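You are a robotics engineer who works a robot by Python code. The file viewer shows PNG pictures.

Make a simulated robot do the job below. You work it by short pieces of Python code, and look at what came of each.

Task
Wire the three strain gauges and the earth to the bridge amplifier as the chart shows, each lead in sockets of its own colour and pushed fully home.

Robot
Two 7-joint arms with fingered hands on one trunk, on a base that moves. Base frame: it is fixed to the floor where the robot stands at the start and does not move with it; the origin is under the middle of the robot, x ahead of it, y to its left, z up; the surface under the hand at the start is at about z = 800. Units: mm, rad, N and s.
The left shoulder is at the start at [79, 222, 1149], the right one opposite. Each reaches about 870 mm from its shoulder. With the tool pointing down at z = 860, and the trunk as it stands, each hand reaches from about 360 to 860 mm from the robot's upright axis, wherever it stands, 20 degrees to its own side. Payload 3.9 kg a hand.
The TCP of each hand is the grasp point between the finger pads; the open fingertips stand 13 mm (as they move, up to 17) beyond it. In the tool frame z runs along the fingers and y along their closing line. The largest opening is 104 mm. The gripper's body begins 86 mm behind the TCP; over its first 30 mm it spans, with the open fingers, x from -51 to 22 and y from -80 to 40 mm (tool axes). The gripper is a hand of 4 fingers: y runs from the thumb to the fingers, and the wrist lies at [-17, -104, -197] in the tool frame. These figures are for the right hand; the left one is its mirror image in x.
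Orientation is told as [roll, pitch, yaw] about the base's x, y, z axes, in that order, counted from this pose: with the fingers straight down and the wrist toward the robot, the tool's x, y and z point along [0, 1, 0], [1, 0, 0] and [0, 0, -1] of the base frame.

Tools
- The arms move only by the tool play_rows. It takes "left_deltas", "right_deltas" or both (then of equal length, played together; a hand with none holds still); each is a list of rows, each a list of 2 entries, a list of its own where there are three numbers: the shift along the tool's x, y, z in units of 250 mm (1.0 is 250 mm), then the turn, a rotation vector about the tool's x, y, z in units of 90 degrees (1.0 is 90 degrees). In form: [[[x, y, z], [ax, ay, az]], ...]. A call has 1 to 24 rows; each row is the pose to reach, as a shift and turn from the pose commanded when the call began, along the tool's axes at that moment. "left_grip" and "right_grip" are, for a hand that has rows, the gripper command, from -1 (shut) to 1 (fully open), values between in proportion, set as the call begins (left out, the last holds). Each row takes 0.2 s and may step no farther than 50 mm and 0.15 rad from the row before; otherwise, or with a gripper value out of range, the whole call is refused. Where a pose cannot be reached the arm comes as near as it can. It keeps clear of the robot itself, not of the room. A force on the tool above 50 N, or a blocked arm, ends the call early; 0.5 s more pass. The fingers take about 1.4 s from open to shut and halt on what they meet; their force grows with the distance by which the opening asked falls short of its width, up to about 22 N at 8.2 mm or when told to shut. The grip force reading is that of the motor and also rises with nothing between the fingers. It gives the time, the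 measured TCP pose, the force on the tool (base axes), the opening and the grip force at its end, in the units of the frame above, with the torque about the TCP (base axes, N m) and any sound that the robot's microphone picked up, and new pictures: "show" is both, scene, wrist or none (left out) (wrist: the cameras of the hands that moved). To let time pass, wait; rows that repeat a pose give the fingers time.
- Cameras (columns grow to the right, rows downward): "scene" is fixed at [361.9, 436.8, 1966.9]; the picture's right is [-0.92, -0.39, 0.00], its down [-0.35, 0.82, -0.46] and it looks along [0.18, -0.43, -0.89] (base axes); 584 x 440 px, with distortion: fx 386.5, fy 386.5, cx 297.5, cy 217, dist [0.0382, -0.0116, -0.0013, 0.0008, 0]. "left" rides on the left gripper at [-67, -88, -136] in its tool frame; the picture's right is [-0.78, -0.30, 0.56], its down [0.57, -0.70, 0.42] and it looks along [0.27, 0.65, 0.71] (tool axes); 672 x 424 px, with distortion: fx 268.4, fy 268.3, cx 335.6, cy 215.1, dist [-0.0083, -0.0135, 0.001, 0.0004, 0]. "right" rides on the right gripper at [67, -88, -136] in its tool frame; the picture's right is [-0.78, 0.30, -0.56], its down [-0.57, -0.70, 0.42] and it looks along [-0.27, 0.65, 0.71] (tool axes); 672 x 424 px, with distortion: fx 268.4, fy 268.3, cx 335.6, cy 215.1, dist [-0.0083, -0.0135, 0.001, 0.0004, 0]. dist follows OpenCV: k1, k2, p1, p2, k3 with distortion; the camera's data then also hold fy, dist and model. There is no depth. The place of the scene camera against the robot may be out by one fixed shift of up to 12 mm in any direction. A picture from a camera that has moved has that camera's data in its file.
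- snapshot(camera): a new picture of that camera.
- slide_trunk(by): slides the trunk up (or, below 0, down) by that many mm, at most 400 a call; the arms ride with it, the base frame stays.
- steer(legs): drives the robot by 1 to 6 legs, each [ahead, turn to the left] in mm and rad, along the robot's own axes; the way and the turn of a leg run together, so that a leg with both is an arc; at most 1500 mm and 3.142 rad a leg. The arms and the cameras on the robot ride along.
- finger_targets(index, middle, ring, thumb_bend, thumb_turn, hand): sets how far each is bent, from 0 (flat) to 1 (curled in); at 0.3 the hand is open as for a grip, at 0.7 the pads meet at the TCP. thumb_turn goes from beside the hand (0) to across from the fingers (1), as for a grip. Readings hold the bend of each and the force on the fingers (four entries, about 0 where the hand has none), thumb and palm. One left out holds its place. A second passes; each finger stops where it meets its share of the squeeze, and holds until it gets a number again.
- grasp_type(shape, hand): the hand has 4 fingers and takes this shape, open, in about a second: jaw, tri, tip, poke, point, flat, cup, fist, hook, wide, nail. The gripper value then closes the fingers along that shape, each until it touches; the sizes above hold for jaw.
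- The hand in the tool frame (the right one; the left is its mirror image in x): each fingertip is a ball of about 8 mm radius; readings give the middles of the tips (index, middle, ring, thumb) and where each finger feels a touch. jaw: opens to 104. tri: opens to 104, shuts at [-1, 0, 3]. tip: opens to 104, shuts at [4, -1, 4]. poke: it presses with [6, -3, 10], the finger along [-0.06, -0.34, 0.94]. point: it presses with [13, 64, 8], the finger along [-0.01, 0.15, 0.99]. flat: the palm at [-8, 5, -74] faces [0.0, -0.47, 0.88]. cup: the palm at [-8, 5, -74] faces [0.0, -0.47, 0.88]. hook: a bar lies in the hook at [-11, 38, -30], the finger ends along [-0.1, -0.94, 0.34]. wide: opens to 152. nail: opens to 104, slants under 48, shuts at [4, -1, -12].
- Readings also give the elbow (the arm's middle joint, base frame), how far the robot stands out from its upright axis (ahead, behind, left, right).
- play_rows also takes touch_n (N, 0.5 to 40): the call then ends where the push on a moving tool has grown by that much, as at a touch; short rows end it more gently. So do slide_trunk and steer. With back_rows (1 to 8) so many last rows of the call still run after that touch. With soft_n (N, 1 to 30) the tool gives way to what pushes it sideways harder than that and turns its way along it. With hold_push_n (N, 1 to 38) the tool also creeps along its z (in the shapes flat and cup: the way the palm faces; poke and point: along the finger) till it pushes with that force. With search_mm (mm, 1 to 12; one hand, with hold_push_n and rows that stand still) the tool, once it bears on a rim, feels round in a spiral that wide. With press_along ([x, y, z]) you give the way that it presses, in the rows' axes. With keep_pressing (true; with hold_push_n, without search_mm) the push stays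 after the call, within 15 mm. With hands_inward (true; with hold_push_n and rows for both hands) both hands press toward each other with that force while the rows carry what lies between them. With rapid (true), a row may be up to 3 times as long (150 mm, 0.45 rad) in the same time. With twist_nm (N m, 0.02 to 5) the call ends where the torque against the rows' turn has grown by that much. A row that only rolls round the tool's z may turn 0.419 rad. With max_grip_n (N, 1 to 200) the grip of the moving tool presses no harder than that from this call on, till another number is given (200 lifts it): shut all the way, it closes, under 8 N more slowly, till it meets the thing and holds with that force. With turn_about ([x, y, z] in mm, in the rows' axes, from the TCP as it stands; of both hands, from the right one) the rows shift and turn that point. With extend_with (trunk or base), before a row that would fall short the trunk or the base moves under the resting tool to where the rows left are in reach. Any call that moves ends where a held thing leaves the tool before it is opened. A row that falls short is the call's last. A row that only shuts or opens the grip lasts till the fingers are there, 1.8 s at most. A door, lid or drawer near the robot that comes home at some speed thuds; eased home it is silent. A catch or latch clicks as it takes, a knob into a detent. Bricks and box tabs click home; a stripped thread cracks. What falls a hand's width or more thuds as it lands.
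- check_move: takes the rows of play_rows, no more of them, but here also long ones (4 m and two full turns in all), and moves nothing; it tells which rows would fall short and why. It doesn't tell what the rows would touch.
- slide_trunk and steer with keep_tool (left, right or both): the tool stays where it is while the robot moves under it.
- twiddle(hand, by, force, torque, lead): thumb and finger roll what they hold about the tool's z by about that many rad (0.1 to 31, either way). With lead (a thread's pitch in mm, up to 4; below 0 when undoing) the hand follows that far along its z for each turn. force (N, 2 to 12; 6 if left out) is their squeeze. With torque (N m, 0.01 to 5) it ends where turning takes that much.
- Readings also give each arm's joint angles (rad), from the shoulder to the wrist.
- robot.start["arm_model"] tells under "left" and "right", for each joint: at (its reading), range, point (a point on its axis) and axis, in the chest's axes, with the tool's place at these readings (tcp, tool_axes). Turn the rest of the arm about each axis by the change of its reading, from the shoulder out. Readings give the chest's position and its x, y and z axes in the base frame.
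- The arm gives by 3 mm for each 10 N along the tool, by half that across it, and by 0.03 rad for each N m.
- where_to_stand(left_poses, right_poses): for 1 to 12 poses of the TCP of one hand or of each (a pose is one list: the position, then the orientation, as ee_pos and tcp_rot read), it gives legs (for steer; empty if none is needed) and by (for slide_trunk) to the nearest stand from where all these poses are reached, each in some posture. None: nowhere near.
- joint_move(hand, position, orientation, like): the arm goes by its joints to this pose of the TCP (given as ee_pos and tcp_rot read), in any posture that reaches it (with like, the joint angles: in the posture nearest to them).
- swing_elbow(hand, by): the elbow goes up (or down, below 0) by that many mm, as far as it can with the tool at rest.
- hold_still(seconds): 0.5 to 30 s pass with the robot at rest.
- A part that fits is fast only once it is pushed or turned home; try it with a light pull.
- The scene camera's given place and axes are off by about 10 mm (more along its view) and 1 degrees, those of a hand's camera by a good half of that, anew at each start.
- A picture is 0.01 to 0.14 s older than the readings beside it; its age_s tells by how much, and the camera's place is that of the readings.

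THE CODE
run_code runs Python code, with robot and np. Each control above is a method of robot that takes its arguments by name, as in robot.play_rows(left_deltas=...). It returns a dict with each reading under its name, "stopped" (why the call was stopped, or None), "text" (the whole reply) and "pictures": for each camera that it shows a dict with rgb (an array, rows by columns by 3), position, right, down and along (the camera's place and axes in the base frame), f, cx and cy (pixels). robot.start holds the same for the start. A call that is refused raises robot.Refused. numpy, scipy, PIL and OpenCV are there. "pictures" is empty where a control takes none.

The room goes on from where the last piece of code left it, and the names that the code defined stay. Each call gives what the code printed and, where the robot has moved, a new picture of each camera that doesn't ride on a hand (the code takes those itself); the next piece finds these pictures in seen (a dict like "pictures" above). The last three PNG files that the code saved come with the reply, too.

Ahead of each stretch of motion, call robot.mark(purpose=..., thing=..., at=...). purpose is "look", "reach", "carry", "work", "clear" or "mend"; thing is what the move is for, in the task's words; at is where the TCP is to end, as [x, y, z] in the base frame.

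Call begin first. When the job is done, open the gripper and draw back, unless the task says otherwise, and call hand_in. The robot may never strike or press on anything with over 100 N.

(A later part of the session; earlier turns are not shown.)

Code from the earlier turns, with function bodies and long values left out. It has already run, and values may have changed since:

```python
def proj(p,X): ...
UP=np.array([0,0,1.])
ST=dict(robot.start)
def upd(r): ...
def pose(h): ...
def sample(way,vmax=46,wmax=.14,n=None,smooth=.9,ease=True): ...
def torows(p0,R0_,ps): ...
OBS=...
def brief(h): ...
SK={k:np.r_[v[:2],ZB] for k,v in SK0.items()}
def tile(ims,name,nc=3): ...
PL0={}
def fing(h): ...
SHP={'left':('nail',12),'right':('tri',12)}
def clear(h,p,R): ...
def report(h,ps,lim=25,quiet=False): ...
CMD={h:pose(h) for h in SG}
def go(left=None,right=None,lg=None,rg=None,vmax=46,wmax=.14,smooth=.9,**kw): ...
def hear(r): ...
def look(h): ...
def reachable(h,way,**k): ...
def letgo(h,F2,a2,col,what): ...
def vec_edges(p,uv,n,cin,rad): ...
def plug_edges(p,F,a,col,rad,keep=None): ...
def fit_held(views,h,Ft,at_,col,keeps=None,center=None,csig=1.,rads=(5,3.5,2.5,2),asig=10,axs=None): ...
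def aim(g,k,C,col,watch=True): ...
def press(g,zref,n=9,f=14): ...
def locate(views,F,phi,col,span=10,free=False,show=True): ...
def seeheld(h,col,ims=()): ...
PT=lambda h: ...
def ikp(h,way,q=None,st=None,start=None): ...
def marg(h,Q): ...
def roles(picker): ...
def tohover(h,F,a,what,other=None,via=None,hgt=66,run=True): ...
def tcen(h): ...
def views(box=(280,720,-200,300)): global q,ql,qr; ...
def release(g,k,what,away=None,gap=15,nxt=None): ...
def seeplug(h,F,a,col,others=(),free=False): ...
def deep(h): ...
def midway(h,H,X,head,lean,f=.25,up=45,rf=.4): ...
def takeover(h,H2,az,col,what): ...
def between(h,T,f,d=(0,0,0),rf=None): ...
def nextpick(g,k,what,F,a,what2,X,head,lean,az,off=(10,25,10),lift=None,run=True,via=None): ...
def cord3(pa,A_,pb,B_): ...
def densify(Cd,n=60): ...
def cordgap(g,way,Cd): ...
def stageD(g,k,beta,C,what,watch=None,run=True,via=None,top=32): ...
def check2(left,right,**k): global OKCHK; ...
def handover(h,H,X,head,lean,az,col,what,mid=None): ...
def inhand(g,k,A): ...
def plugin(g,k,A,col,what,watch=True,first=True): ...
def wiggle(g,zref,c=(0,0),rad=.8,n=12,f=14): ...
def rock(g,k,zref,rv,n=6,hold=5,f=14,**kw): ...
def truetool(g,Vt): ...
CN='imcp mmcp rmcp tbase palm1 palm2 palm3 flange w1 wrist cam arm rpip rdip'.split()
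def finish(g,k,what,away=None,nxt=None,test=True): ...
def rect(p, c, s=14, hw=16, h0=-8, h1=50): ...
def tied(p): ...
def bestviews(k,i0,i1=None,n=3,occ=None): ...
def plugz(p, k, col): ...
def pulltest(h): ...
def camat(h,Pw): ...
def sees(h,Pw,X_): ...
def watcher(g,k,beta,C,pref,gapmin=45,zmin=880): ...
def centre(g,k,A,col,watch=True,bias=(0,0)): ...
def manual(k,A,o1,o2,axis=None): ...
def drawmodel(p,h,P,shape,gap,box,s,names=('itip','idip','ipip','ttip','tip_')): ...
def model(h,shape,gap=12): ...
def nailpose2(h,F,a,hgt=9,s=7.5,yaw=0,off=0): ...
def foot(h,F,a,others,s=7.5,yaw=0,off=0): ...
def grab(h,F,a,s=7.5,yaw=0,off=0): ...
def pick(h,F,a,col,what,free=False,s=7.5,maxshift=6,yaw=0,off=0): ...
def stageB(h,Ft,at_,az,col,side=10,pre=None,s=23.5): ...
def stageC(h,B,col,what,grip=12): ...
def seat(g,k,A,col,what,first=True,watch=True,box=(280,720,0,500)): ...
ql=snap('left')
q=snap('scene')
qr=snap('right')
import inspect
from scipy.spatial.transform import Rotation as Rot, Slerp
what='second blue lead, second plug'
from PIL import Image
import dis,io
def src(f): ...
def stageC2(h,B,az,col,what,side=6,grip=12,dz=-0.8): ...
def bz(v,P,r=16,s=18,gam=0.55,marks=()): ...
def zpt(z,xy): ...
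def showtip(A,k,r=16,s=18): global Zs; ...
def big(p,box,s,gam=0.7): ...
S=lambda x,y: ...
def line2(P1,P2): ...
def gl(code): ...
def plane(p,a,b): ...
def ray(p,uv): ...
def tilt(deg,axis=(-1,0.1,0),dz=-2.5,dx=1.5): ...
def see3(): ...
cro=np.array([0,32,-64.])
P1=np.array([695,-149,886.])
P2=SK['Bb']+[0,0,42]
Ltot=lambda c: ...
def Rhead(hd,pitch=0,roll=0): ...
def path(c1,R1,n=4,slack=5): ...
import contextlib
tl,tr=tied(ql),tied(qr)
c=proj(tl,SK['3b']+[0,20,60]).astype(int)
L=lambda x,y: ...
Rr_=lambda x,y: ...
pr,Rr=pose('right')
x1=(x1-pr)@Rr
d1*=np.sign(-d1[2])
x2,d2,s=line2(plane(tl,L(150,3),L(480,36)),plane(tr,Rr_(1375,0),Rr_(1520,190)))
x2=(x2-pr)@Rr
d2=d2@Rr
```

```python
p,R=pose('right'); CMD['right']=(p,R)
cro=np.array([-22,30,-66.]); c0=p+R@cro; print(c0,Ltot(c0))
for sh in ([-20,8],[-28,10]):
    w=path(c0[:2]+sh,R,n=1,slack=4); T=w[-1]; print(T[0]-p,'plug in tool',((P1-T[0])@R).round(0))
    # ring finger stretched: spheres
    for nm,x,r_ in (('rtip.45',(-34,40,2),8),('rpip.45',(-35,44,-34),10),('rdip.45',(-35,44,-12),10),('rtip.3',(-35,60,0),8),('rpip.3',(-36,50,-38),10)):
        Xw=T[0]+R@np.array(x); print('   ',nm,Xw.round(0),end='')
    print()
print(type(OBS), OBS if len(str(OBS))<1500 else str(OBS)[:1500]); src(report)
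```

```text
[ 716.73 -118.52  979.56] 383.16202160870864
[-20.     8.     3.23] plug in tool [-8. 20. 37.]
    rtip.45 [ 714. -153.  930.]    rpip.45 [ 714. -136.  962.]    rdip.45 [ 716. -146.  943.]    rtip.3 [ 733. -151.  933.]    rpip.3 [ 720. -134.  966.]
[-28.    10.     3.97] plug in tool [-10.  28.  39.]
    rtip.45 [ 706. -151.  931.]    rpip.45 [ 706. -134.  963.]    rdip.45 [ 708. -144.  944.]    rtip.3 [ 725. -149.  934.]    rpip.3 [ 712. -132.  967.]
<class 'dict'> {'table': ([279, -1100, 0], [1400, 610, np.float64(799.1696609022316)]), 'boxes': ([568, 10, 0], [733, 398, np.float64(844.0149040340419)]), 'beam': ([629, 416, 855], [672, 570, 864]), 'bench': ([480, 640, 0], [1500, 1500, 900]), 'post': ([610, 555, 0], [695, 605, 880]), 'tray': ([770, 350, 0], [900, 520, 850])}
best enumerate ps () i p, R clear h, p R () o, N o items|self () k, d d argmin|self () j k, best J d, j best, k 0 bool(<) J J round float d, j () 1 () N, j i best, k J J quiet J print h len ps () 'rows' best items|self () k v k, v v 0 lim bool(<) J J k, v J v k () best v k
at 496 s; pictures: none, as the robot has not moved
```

```python
src(clear); print(CN, PL0)
```

```text
model h SHP h () () Xm, N Xm None None None 3 R T @ p + X, Xm None None 3 r np c_ X U @ X V @ X None None 2 B o OBS items|self () k lo, hi boxd B, lo hi () r - o, k J np maximum|self 761 B None None 2 865 - 0.135 * + B None None 0 - 0.99 * np maximum|self np maximum|self -15 B None None 1 - B None None 1 422 - () B None None 2 1175 - () () r - o 'chart' np maximum|self 625 X None None 2 805 - 0.25 * + X None None 0 - np maximum|self X None None 1 230 + np maximum|self -720 X None None 1 - X None None 2 1130 - () () () r - o 'triax' FILLED k SK k s np maximum|self X None None 2 s 2 34 + - 0 () dz np hypot|self np linalg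 norm|self X None None None 2 s None 2 - 1 ('axis',) () dz () 6 - r - o 'plug' k + J o, N
['imcp', 'mmcp', 'rmcp', 'tbase', 'palm1', 'palm2', 'palm3', 'flange', 'w1', 'wrist', 'cam', 'arm', 'rpip', 'rdip'] {'R1a': array([605.21, 404.61,   1.08]), 'R1b': array([570.5 , 422.92,   1.08]), 'B1a': array([504.03, 402.67,   0.98]), 'B3a': array([542.14, 163.98,   1.16]), 'B3b': array([497.69, 183.56,   1.18]), 'B2a': array([451.31, 167.04,  -1.57]), 'B2b': array([414.56, 167.85,  -1.53]), 'R2a': array([419.44, -89.99,  -1.86]), 'R2b': array([385.76, -58.24,  -1.81]), 'R1a2': array([716.96, 296.42,   0.08])}
at 496 s; pictures: none, as the robot has not moved
```

```python
robot.mark(purpose='mend',thing='second blue lead, free its cord from the fingers',at=[672,-122,950])
T=(p+np.array([-17,7,1.5]),R)
go(right=[T],vmax=8)
upd(robot.finger_targets(index=0.5,middle=0.5,ring=0.3,hand='right')); fing('right'); print(ST['right_contact_force'],ST['right_fingertips'])
if ST['right_bend'][2]>0.4:
    upd(robot.hold_still(seconds=0.6)); fing('right')
p,R=CMD['right']
go(right=[(p+np.array([-2,5,36.]),R)],vmax=3.5,touch_n=4.5)
fing('right')
see3(); Image.fromarray(big(q,(225,140,305,225),11)).save('p.png')
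```

```text
right t 497.0 stop: None p [675.8, -128.0, 912.9] F [0.1, -0.5, -1.3] T [0.02, 0.05, -0.02] gap 4.4 grip 0.2 ff [0.1, 0.1, 0.0, 0.0, 0.0, 0.0] q [1.78, 0.742, -1.836, 1.375, -2.065, 1.131, -2.187]
   err [ 1.5 -0.5  1.4] [ 0.02 -0.17 -0.  ]
right bend [0.71, 0.5, 0.9, 0.63, 1.0] ff [0.0, 0.0, 0.1, 0.0, 0.1, 0.0] tips [8.2, 9.7, 1.6] [1.2, -18.9, 2.5] touch [None, None, None, [4.7, -32.7, -10.6]] gap 14.4 F [0.38, -0.44, -1.2]
[0.2, -0.1, -1.3] [[8.2, 9.7, 1.6], [-11.1, 33.9, 4.2], [-30.7, -8.5, -45.5], [1.2, -18.9, 2.5]]
right bend [0.58, 0.5, 0.86, 0.63, 1.0] ff [0.1, 0.0, 0.0, 0.0, 0.0, 0.0] tips [9.3, 23.7, 4.3] [1.2, -18.9, 2.5] touch [None, None, None, [4.7, -32.7, -10.6]] gap 27.5 F [0.37, -0.73, -1.07]
right t 500.3 stop: stopped in row 5 (right hand): the force on the tool changed by as much as was asked; the commanded pose now lies on the row's line, as far along as the tool got p [676.4, -126.2, 920.5] F [0.0, -0.1, -2.5] T [-0.03, 0.03, 0.0] gap 37.9 grip 0.0 ff [0.0, 0.0, 0.0, 0.0, 0.0, 0.1] q [1.789, 0.747, -1.829, 1.379, -2.053, 1.14, -2.197]
   err [  3.58  -3.53 -27.49] [ 0.16  0.08 -0.05]
  !! ["stopped in row 5 (right hand): the force on the tool changed by as much as was asked; the commanded pose now lies on the row's line, as far along as the tool got"]
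right bend [0.5, 0.5, 0.75, 0.63, 1.0] ff [0.0, 0.0, 0.0, 0.0, 0.0, 0.1] tips [10.4, 32.8, 4.0] [1.2, -18.9, 2.5] touch [None, None, None, [4.7, -32.7, -10.6]] gap 37.9 F [0.37, -0.73, -1.07]
at 500 s; pictures: scene, o.png, p.png
```

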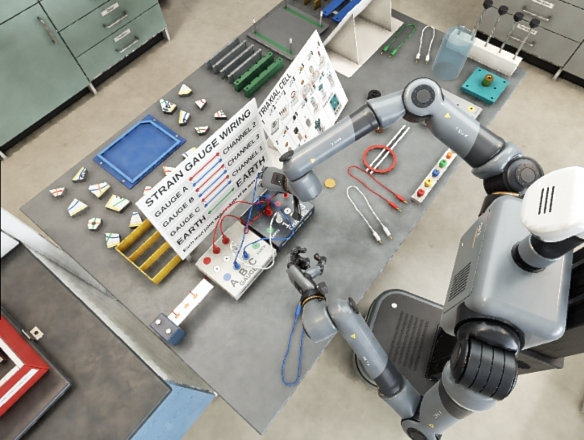

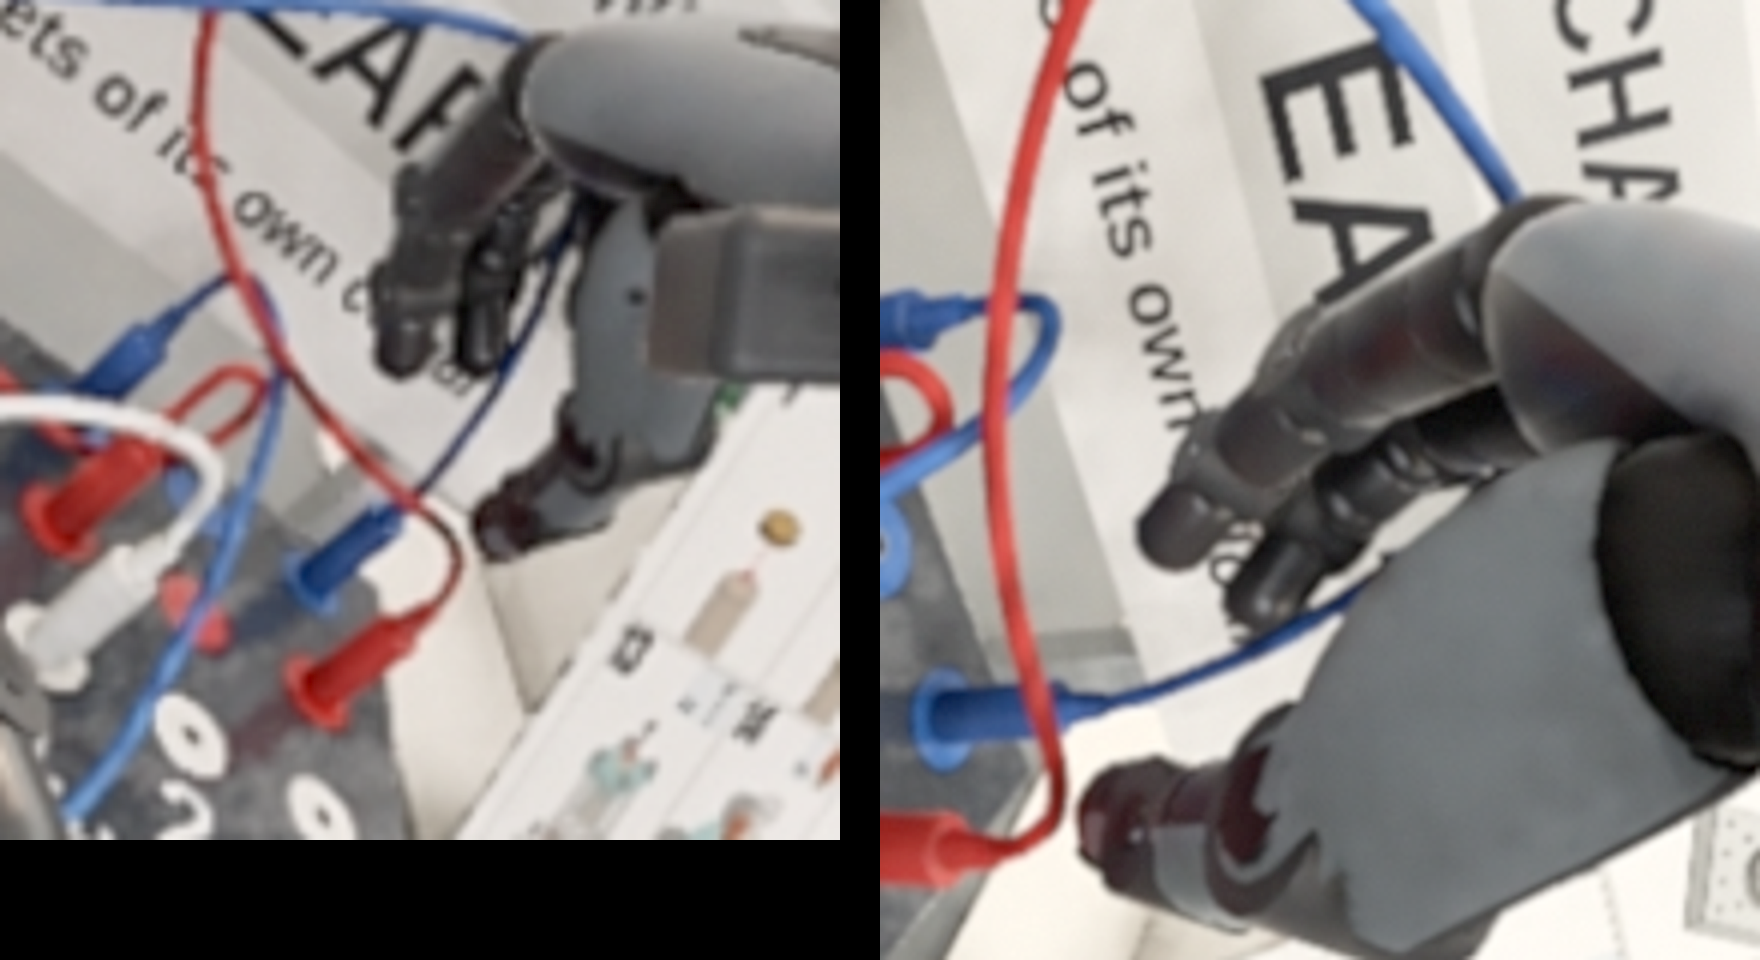

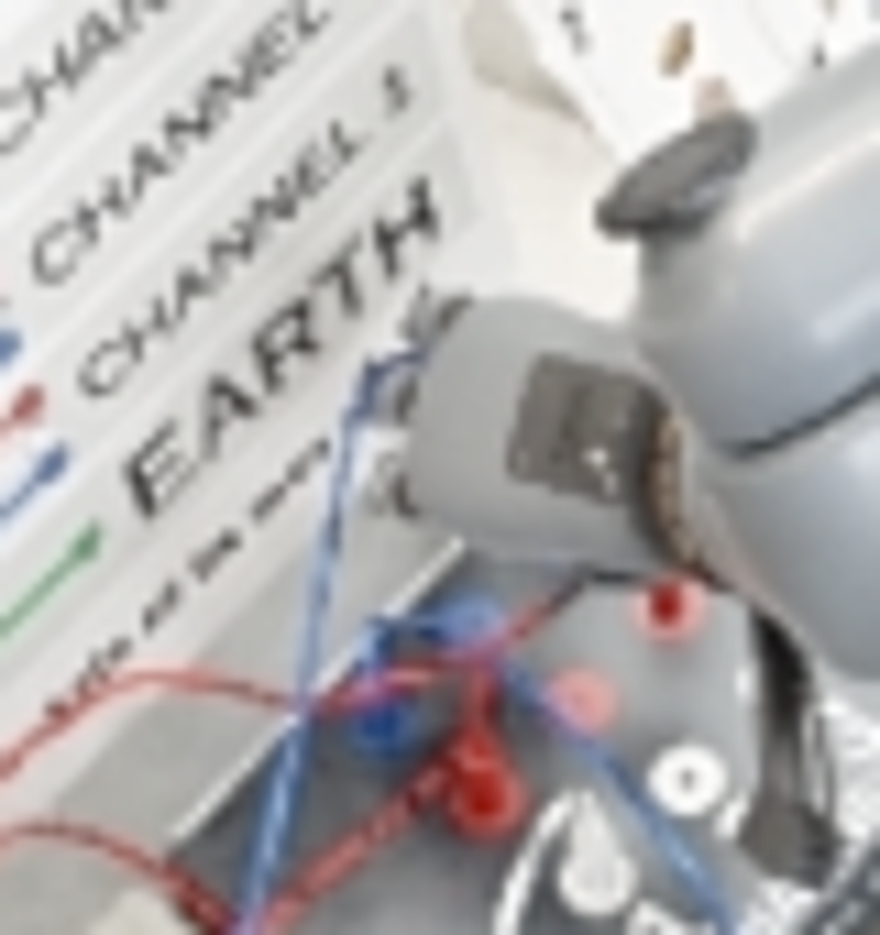

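```python
for i in range(4):
    upd(robot.hold_still(seconds=1.0)); print(ST['right_bend'],ST['right_mean force'],ST['right_fingertips'][2],ST['right_finger forces'])
    if ST['right_bend'][2]<0.36: break
see3(); Image.fromarray(big(q,(225,140,305,225),11)).save('p.png')
```

```text
[0.5, 0.5, 0.62, 0.63, 1.0] [-0.47, -0.3, -2.37] [-32.0, 26.3, -11.7] [0.0, 0.0, 0.0, 0.0, 0.1, 0.1]
[0.5, 0.5, 0.55, 0.63, 1.0] [-0.49, 0.06, -2.61] [-31.4, 32.6, -9.0] [0.0, 0.0, 0.1, 0.0, 0.0, 0.0]
[0.5, 0.5, 0.5, 0.63, 1.0] [-0.51, -0.27, -2.26] [-33.4, 36.4, -5.0] [0.0, 0.1, 0.0, 0.0, 0.0, 0.0]
[0.5, 0.5, 0.43, 0.63, 1.0] [-0.53, -0.12, -2.28] [-32.8, 43.7, -1.4] [0.0, 0.0, 0.0, 0.0, 0.1, 0.0]
at 504 s; pictures: scene, o.png, p.png
```

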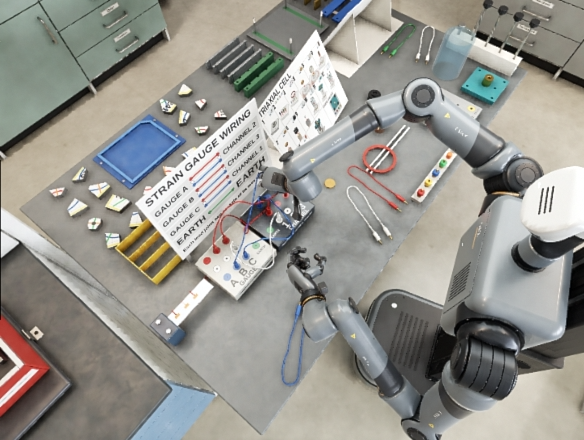

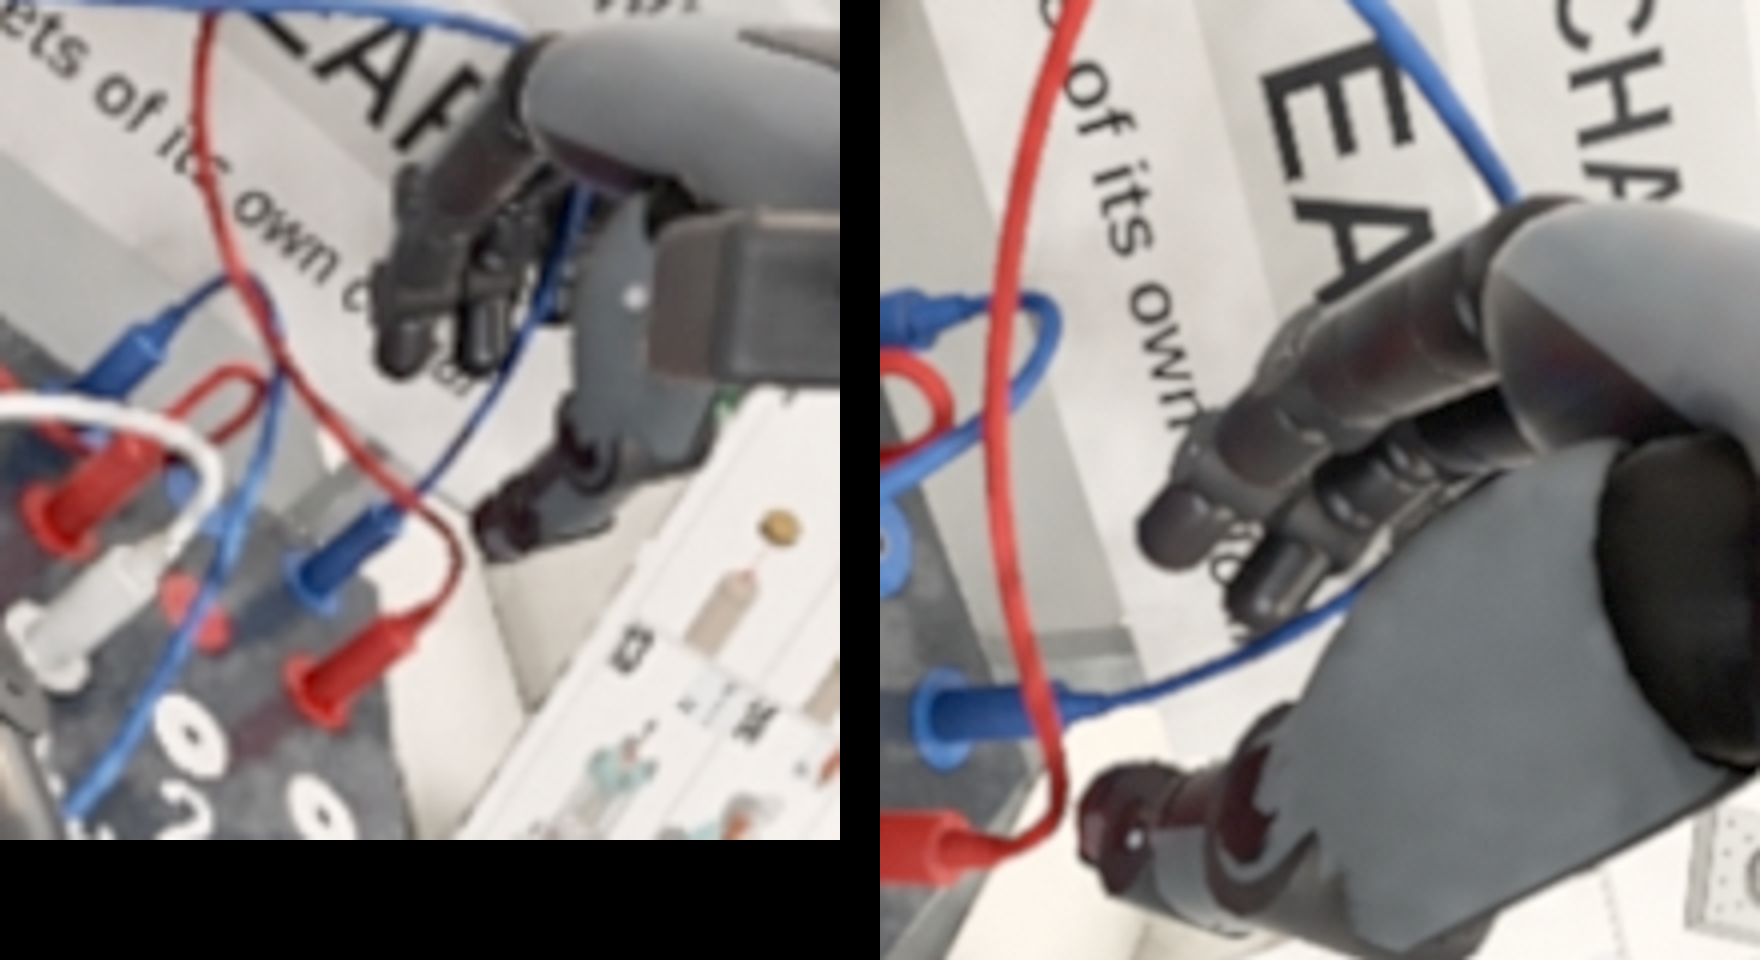

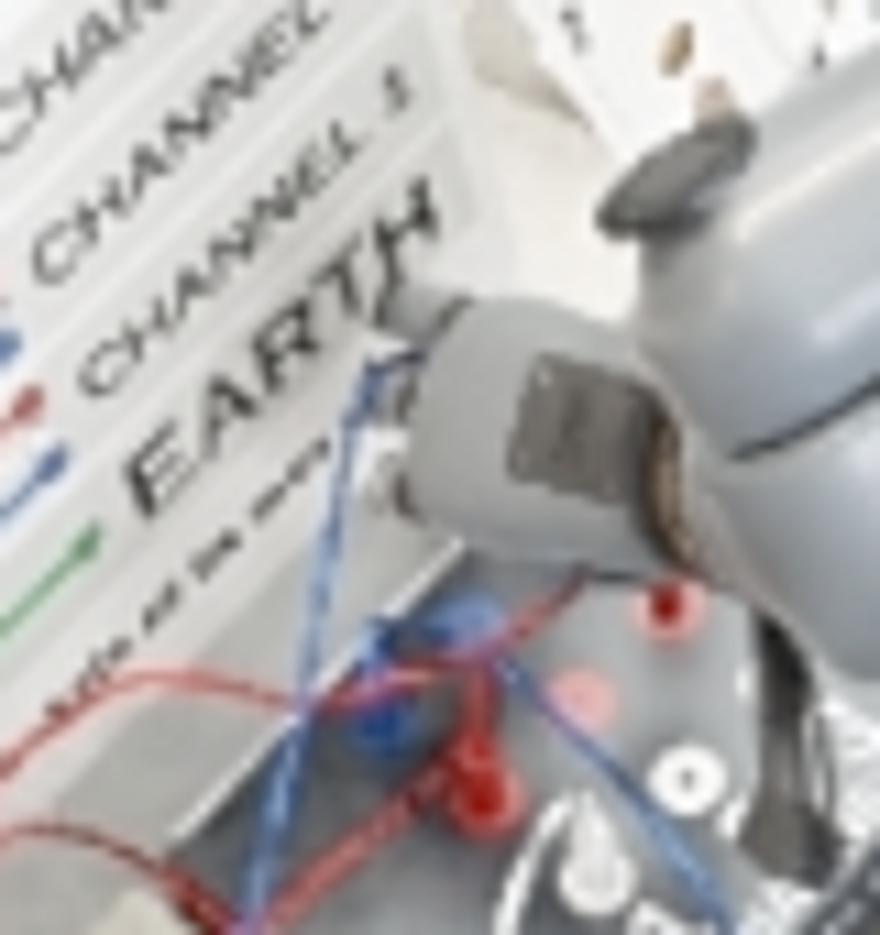

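```python
p,R=pose('right'); CMD['right']=(p,R); c0=p+R@cro; print(c0,Ltot(c0))
for c1,hd,pitch,roll in (([698,-50],35,-15,0),([698,-50],35,-15,8),([695,-40],42,-22,5)):
    R1=Rhead(hd,pitch,roll)
    w=path(c1,R1,n=6,slack=2)
    SHP['right']=('tri',60)
    check2([CMD['left']],w)
    T=w[-1]; c=T[0]+T[1]@cro; u1=(P1-c)/np.linalg.norm(P1-c)@T[1]; u2=(P2-c)/np.linalg.norm(P2-c)@T[1]
    print(c1,hd,pitch,roll,OKCHK,T[0].round(0),c.round(0),'u1',u1.round(2),'u2',u2.round(2),'z',T[1][:,2].round(2))
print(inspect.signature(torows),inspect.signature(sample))
```

```text
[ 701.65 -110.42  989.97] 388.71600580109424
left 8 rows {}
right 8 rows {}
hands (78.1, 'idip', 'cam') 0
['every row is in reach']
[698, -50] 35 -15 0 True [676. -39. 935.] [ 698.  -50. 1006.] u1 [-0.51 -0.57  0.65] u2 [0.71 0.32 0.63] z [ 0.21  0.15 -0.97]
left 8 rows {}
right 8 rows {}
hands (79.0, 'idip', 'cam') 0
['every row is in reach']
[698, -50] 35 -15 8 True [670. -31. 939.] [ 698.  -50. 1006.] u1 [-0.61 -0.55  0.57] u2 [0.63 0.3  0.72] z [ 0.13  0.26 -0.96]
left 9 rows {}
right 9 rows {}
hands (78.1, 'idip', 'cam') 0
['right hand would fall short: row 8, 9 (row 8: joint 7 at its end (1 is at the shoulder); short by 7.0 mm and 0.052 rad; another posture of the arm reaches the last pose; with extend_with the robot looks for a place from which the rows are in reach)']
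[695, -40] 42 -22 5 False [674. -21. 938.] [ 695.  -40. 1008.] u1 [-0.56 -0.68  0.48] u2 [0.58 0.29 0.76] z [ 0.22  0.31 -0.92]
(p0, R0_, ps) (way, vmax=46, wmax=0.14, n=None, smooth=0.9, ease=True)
at 504 s; pictures: scene
```

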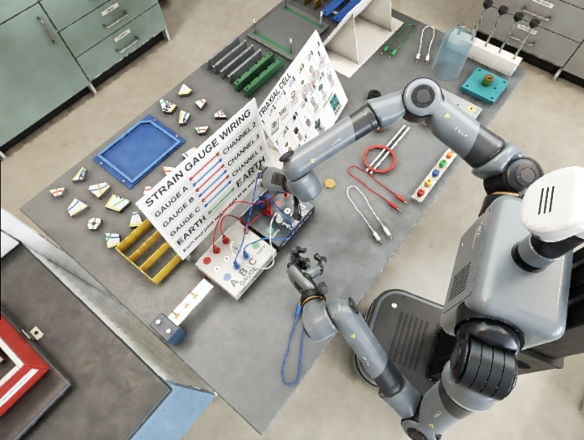

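```python
cand=[]
for c1 in ([698,-50],[690,-20],[705,-20]):
  for hd in (35,45,52,58,65):
    for pitch in (0,-12,-24,-34):
      for roll in (-15,0,12):
        w=path(c1,Rhead(hd,pitch,roll),n=3,slack=2); T=w[-1]; c=T[0]+T[1]@cro
        u1=(P1-c)/np.linalg.norm(P1-c)@T[1]; u2=(P2-c)/np.linalg.norm(P2-c)@T[1]
        cand.append((u1[0]**2+u2[0]**2-0.5*(u1[2]+u2[2]),c1,hd,pitch,roll,u1,u2,w))
cand.sort(key=lambda x:x[0]); n=0; bad=[]
for cst,c1,hd,pitch,roll,u1,u2,w in cand:
    if any(hd>=b[0] and pitch>=b[1] and roll>=b[2] for b in bad): continue
    s=io.StringIO()
    with contextlib.redirect_stdout(s): check2([CMD['left']],w)
    t=s.getvalue().split('\n')
    if not OKCHK: bad.append((hd,pitch,roll)); continue
    print(round(cst,2),c1,hd,pitch,roll,'u1',u1.round(2),'u2',u2.round(2),t[1][12:]); n+=1
    if n>7: break
```

```text
-0.38 [698, -50] 65 -34 0 u1 [-0.25 -0.92  0.31] u2 [0.38 0.34 0.86] s {'triax': (7.2, 'w1', 11), 'plug1r': (16.6, 'tn2', 10)}
-0.35 [690, -20] 65 -24 -15 u1 [-0.14 -0.89  0.43] u2 [0.47 0.47 0.75] s {'plug1r': (21.5, 'tn1', 9)}
-0.34 [690, -20] 65 -34 0 u1 [-0.33 -0.92  0.22] u2 [0.33 0.27 0.9 ] s {'triax': (22.1, 'wrist', 11), 'plug1r': (24.4, 'tn2', 8)}
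-0.34 [698, -50] 65 -24 -15 u1 [-0.04 -0.86  0.5 ] u2 [0.5  0.53 0.68] s {'triax': (21.6, 'w1', 10), 'plug1r': (24.2, 'tn1', 10), 'plug3r': (24.7, 'tn', 2)}
-0.32 [705, -20] 65 -34 0 u1 [-0.25 -0.95  0.19] u2 [0.39 0.25 0.89] s {'triax': (7.0, 'wrist', 11), 'plug1r': (20.9, 'tn2', 8)}
-0.3 [690, -20] 65 -34 -15 u1 [-0.14 -0.95  0.27] u2 [0.47 0.33 0.82] s {'plug1r': (17.4, 'tn1', 8)}
-0.3 [698, -50] 65 -34 -15 u1 [-0.04 -0.94  0.35] u2 [0.5  0.41 0.76] s {'triax': (11.7, 'w1', 11), 'plug1r': (17.5, 'tn1', 10), 'plug1b': (21.6, 'tn2', 11), 'plug3r': (22.8, 'tn', 2)}
-0.27 [705, -20] 65 -24 -15 u1 [-0.07 -0.92  0.39] u2 [0.53 0.45 0.72] s {'plug1r': (21.5, 'tn1', 8)}
at 504 s; pictures: scene
```

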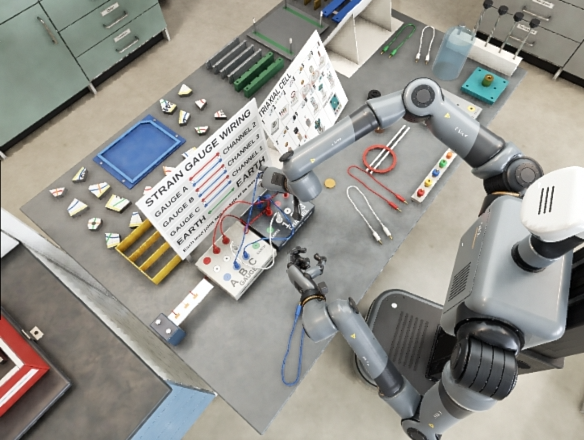

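```python
for c1,hd,pitch,roll in (([692,-35],58,-18,-12),([692,-30],62,-22,-12),([692,-35],52,-14,-10)):
    w=path(c1,Rhead(hd,pitch,roll),n=6,slack=2)
    check2([CMD['left']],w)
    T=w[-1]; c=T[0]+T[1]@cro; u1=(P1-c)/np.linalg.norm(P1-c)@T[1]; u2=(P2-c)/np.linalg.norm(P2-c)@T[1]
    print(OKCHK,'u1',u1.round(2),'u2',u2.round(2)); print([ (t[0]+t[1]@np.array([1,-19,3])).round(0).tolist() for t in w]); print([ (t[0]+t[1]@np.array([10,33,4])).round(0).tolist() for t in w])
tl=tied(ql)
```

```text
left 10 rows {}
right 10 rows {}
hands (77.5, 'idip', 'cam') 0
['right hand would fall short: row 7, 8, 9, 10 (row 7: joint 7 at its end (1 is at the shoulder); short by 3.0 mm and 0.035 rad; another posture of the arm reaches the last pose; with extend_with the robot looks for a place from which the rows are in reach)']
False u1 [-0.22 -0.79  0.58] u2 [0.54 0.53 0.65]
[[660.0, -118.0, 918.0], [663.0, -107.0, 921.0], [666.0, -95.0, 923.0], [668.0, -82.0, 924.0], [671.0, -68.0, 925.0], [674.0, -53.0, 925.0]]
[[708.0, -97.0, 917.0], [707.0, -78.0, 922.0], [704.0, -59.0, 926.0], [700.0, -40.0, 930.0], [696.0, -22.0, 934.0], [690.0, -5.0, 938.0]]
left 10 rows {}
right 10 rows {'plug1r': (22.2, 'tn1', 9)}
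hands (77.6, 'idip', 'cam') 0
['every row is in reach']
True u1 [-0.18 -0.85  0.49] u2 [0.49 0.49 0.72]
[[661.0, -118.0, 918.0], [664.0, -105.0, 921.0], [668.0, -92.0, 922.0], [672.0, -77.0, 923.0], [675.0, -61.0, 924.0], [678.0, -45.0, 924.0]]
[[709.0, -96.0, 917.0], [708.0, -75.0, 923.0], [705.0, -54.0, 927.0], [701.0, -34.0, 932.0], [696.0, -15.0, 936.0], [690.0, 4.0, 940.0]]
left 9 rows {}
right 9 rows {}
hands (77.5, 'idip', 'cam') 0
['right hand would fall short: row 7, 8, 9 (row 7: joint 7 at its end (1 is at the shoulder); short by 6.0 mm and 0.07 rad; another posture of the arm reaches the last pose; with extend_with the robot looks for a place from which the rows are in reach)']
False u1 [-0.3  -0.7   0.65] u2 [0.6  0.52 0.61]
[[659.0, -118.0, 919.0], [660.0, -106.0, 922.0], [662.0, -94.0, 924.0], [663.0, -81.0, 926.0], [665.0, -68.0, 927.0], [666.0, -54.0, 927.0]]
[[707.0, -97.0, 917.0], [705.0, -79.0, 922.0], [702.0, -60.0, 926.0], [699.0, -42.0, 930.0], [694.0, -24.0, 933.0], [689.0, -7.0, 937.0]]
at 504 s; pictures: scene
```

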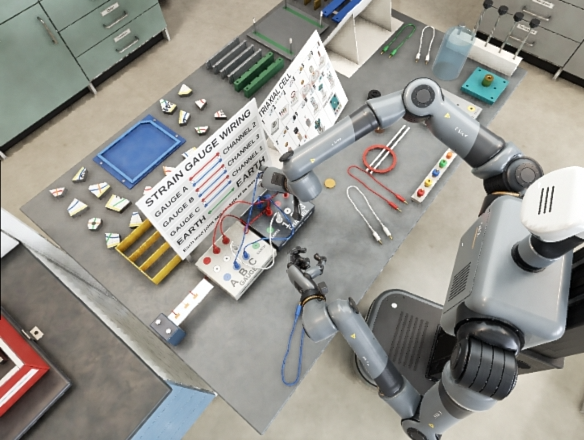

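```python
w=path([692,-30],Rhead(62,-22,-12),n=6,slack=1)
ps=sample([CMD['right']]+w,n=20)
rows=torows(*CMD['right'],ps)
robot.mark(purpose='mend',thing='second blue lead, free its cord from the fingers',at=w[-1][0].tolist())
r=upd(robot.play_rows(right_deltas=rows,hold_push_n=4,press_along=(R.T@UP).tolist()))
brief('right'); print(hear(r)); print('planned',w[-1][0],ST['right_mean force']); CMD['right']=pose('right'); fing('right')
views((400,800,-250,250))
Image.fromarray(big(q,(215,150,315,250),9)).save('p.png')
```

```text
right t 507.4 stop: None p [681.9, -68.0, 940.1] F [-0.1, -0.4, -0.8] T [-0.03, 0.0, 0.0] gap 38.2 grip 0.1 ff [0.0, 0.1, 0.0, 0.0, 0.0, 0.0] q [1.646, 1.019, -1.745, 1.477, -1.662, 0.368, -3.023]
  !! ['right hand out of reach, approached as far as the arm can: row 13 (row 13: joint 7 at its end (1 is at the shoulder); short by 1.0 mm and 0.017 rad)']
['right hand out of reach, approached as far as the arm can: row 13 (row 13: joint 7 at its end (1 is at the shoulder); short by 1.0 mm and 0.017 rad)']
planned [684.85 -29.7  934.45] [-0.53, -0.12, -2.28]
right bend [0.5, 0.5, 0.3, 0.54, 1.0] ff [0.0, 0.1, 0.0, 0.0, 0.0, 0.0] tips [10.4, 32.8, 4.0] [1.2, -18.9, 2.5] touch [None, None, None, [4.7, -32.7, -10.6]] gap 38.2 F [-0.53, -0.12, -2.28]
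at 507 s; pictures: scene, o.png, p.png
```

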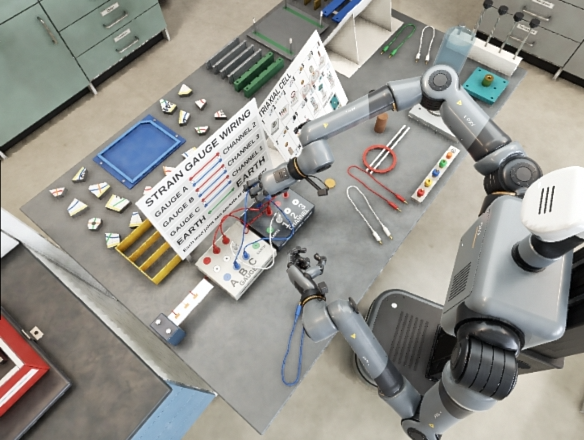

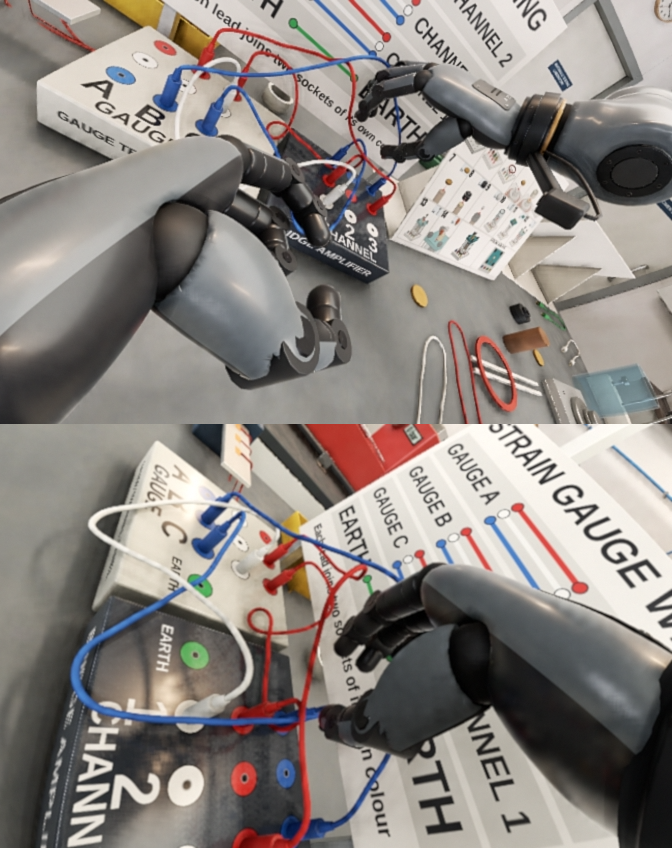

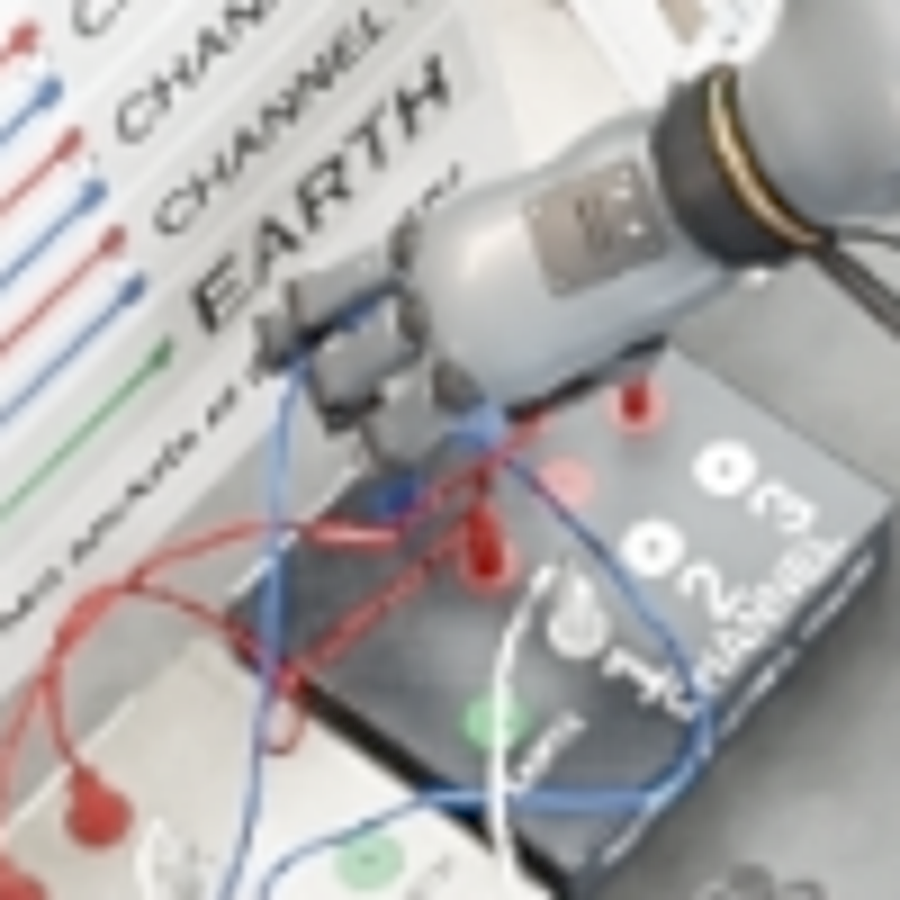

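```python
tile([big(ql,(330,40,460,210),7),big(qr,(310,110,470,330),5)],'o.png',2)
p,R=pose('right'); c=p+R@cro; print(c,Ltot(c),((P1-c)/np.linalg.norm(P1-c)@R).round(2),((P2-c)/np.linalg.norm(P2-c)@R).round(2))
```

```text
[ 693.11  -60.12 1014.61] 400.0178331565304 [-0.19 -0.58  0.79] [0.75 0.48 0.46]
at 507 s; pictures: o.png
```

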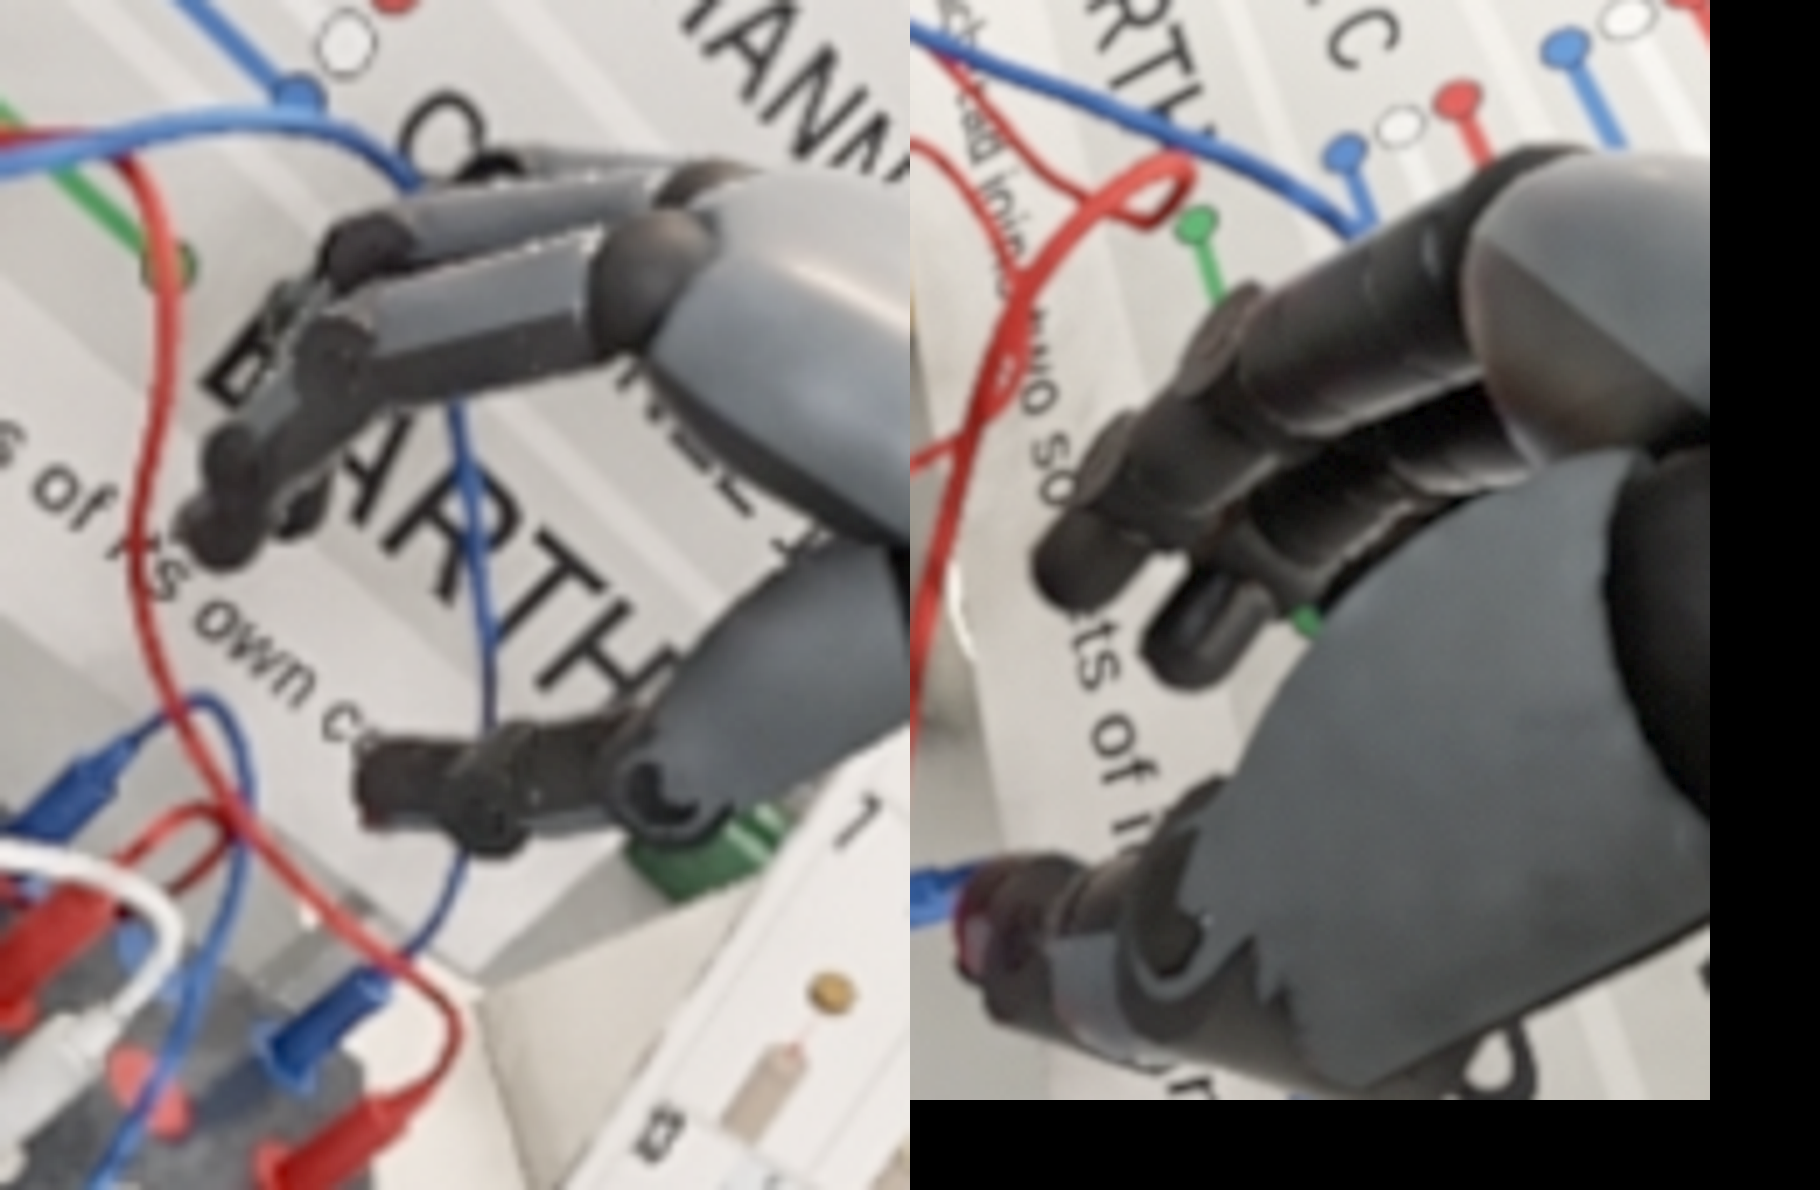

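```python
p,R=pose('right'); CMD['right']=(p,R); print(R[:,2])
R2=Rot.from_euler('z',-8,degrees=True).as_matrix()@R
way=[(p+np.array([-6,-4,30.]),Slerp([0,1],Rot.from_matrix([R,R2]))(.5).as_matrix()),(p+np.array([-22,-4,72.]),R2)]
check2([CMD['left']],way)
robot.mark(purpose='clear',thing=what,at=way[-1][0].tolist())
if OKCHK:
    go(right=way,vmax=5,touch_n=4.0)
    views((400,800,-250,250))
```

```text
[ 0.35 -0.03 -0.94]
left 2 rows {}
right 2 rows {}
hands (142.3, 'itip', 'cam') 0
['every row is in reach']
right t 511.8 stop: None p [661.0, -70.8, 1011.7] F [-0.4, 0.1, 0.3] T [0.0, 0.0, 0.03] gap 38.2 grip 0.1 ff [0.1, 0.1, 0.1, 0.0, 0.1, 0.0] q [1.869, 1.096, -1.803, 1.623, -1.773, 0.532, -2.695]
   err [ 1.1  1.2 -0.4] [ 0.45 -0.3  -0.1 ]
at 512 s; pictures: scene, p.png, o.png
```

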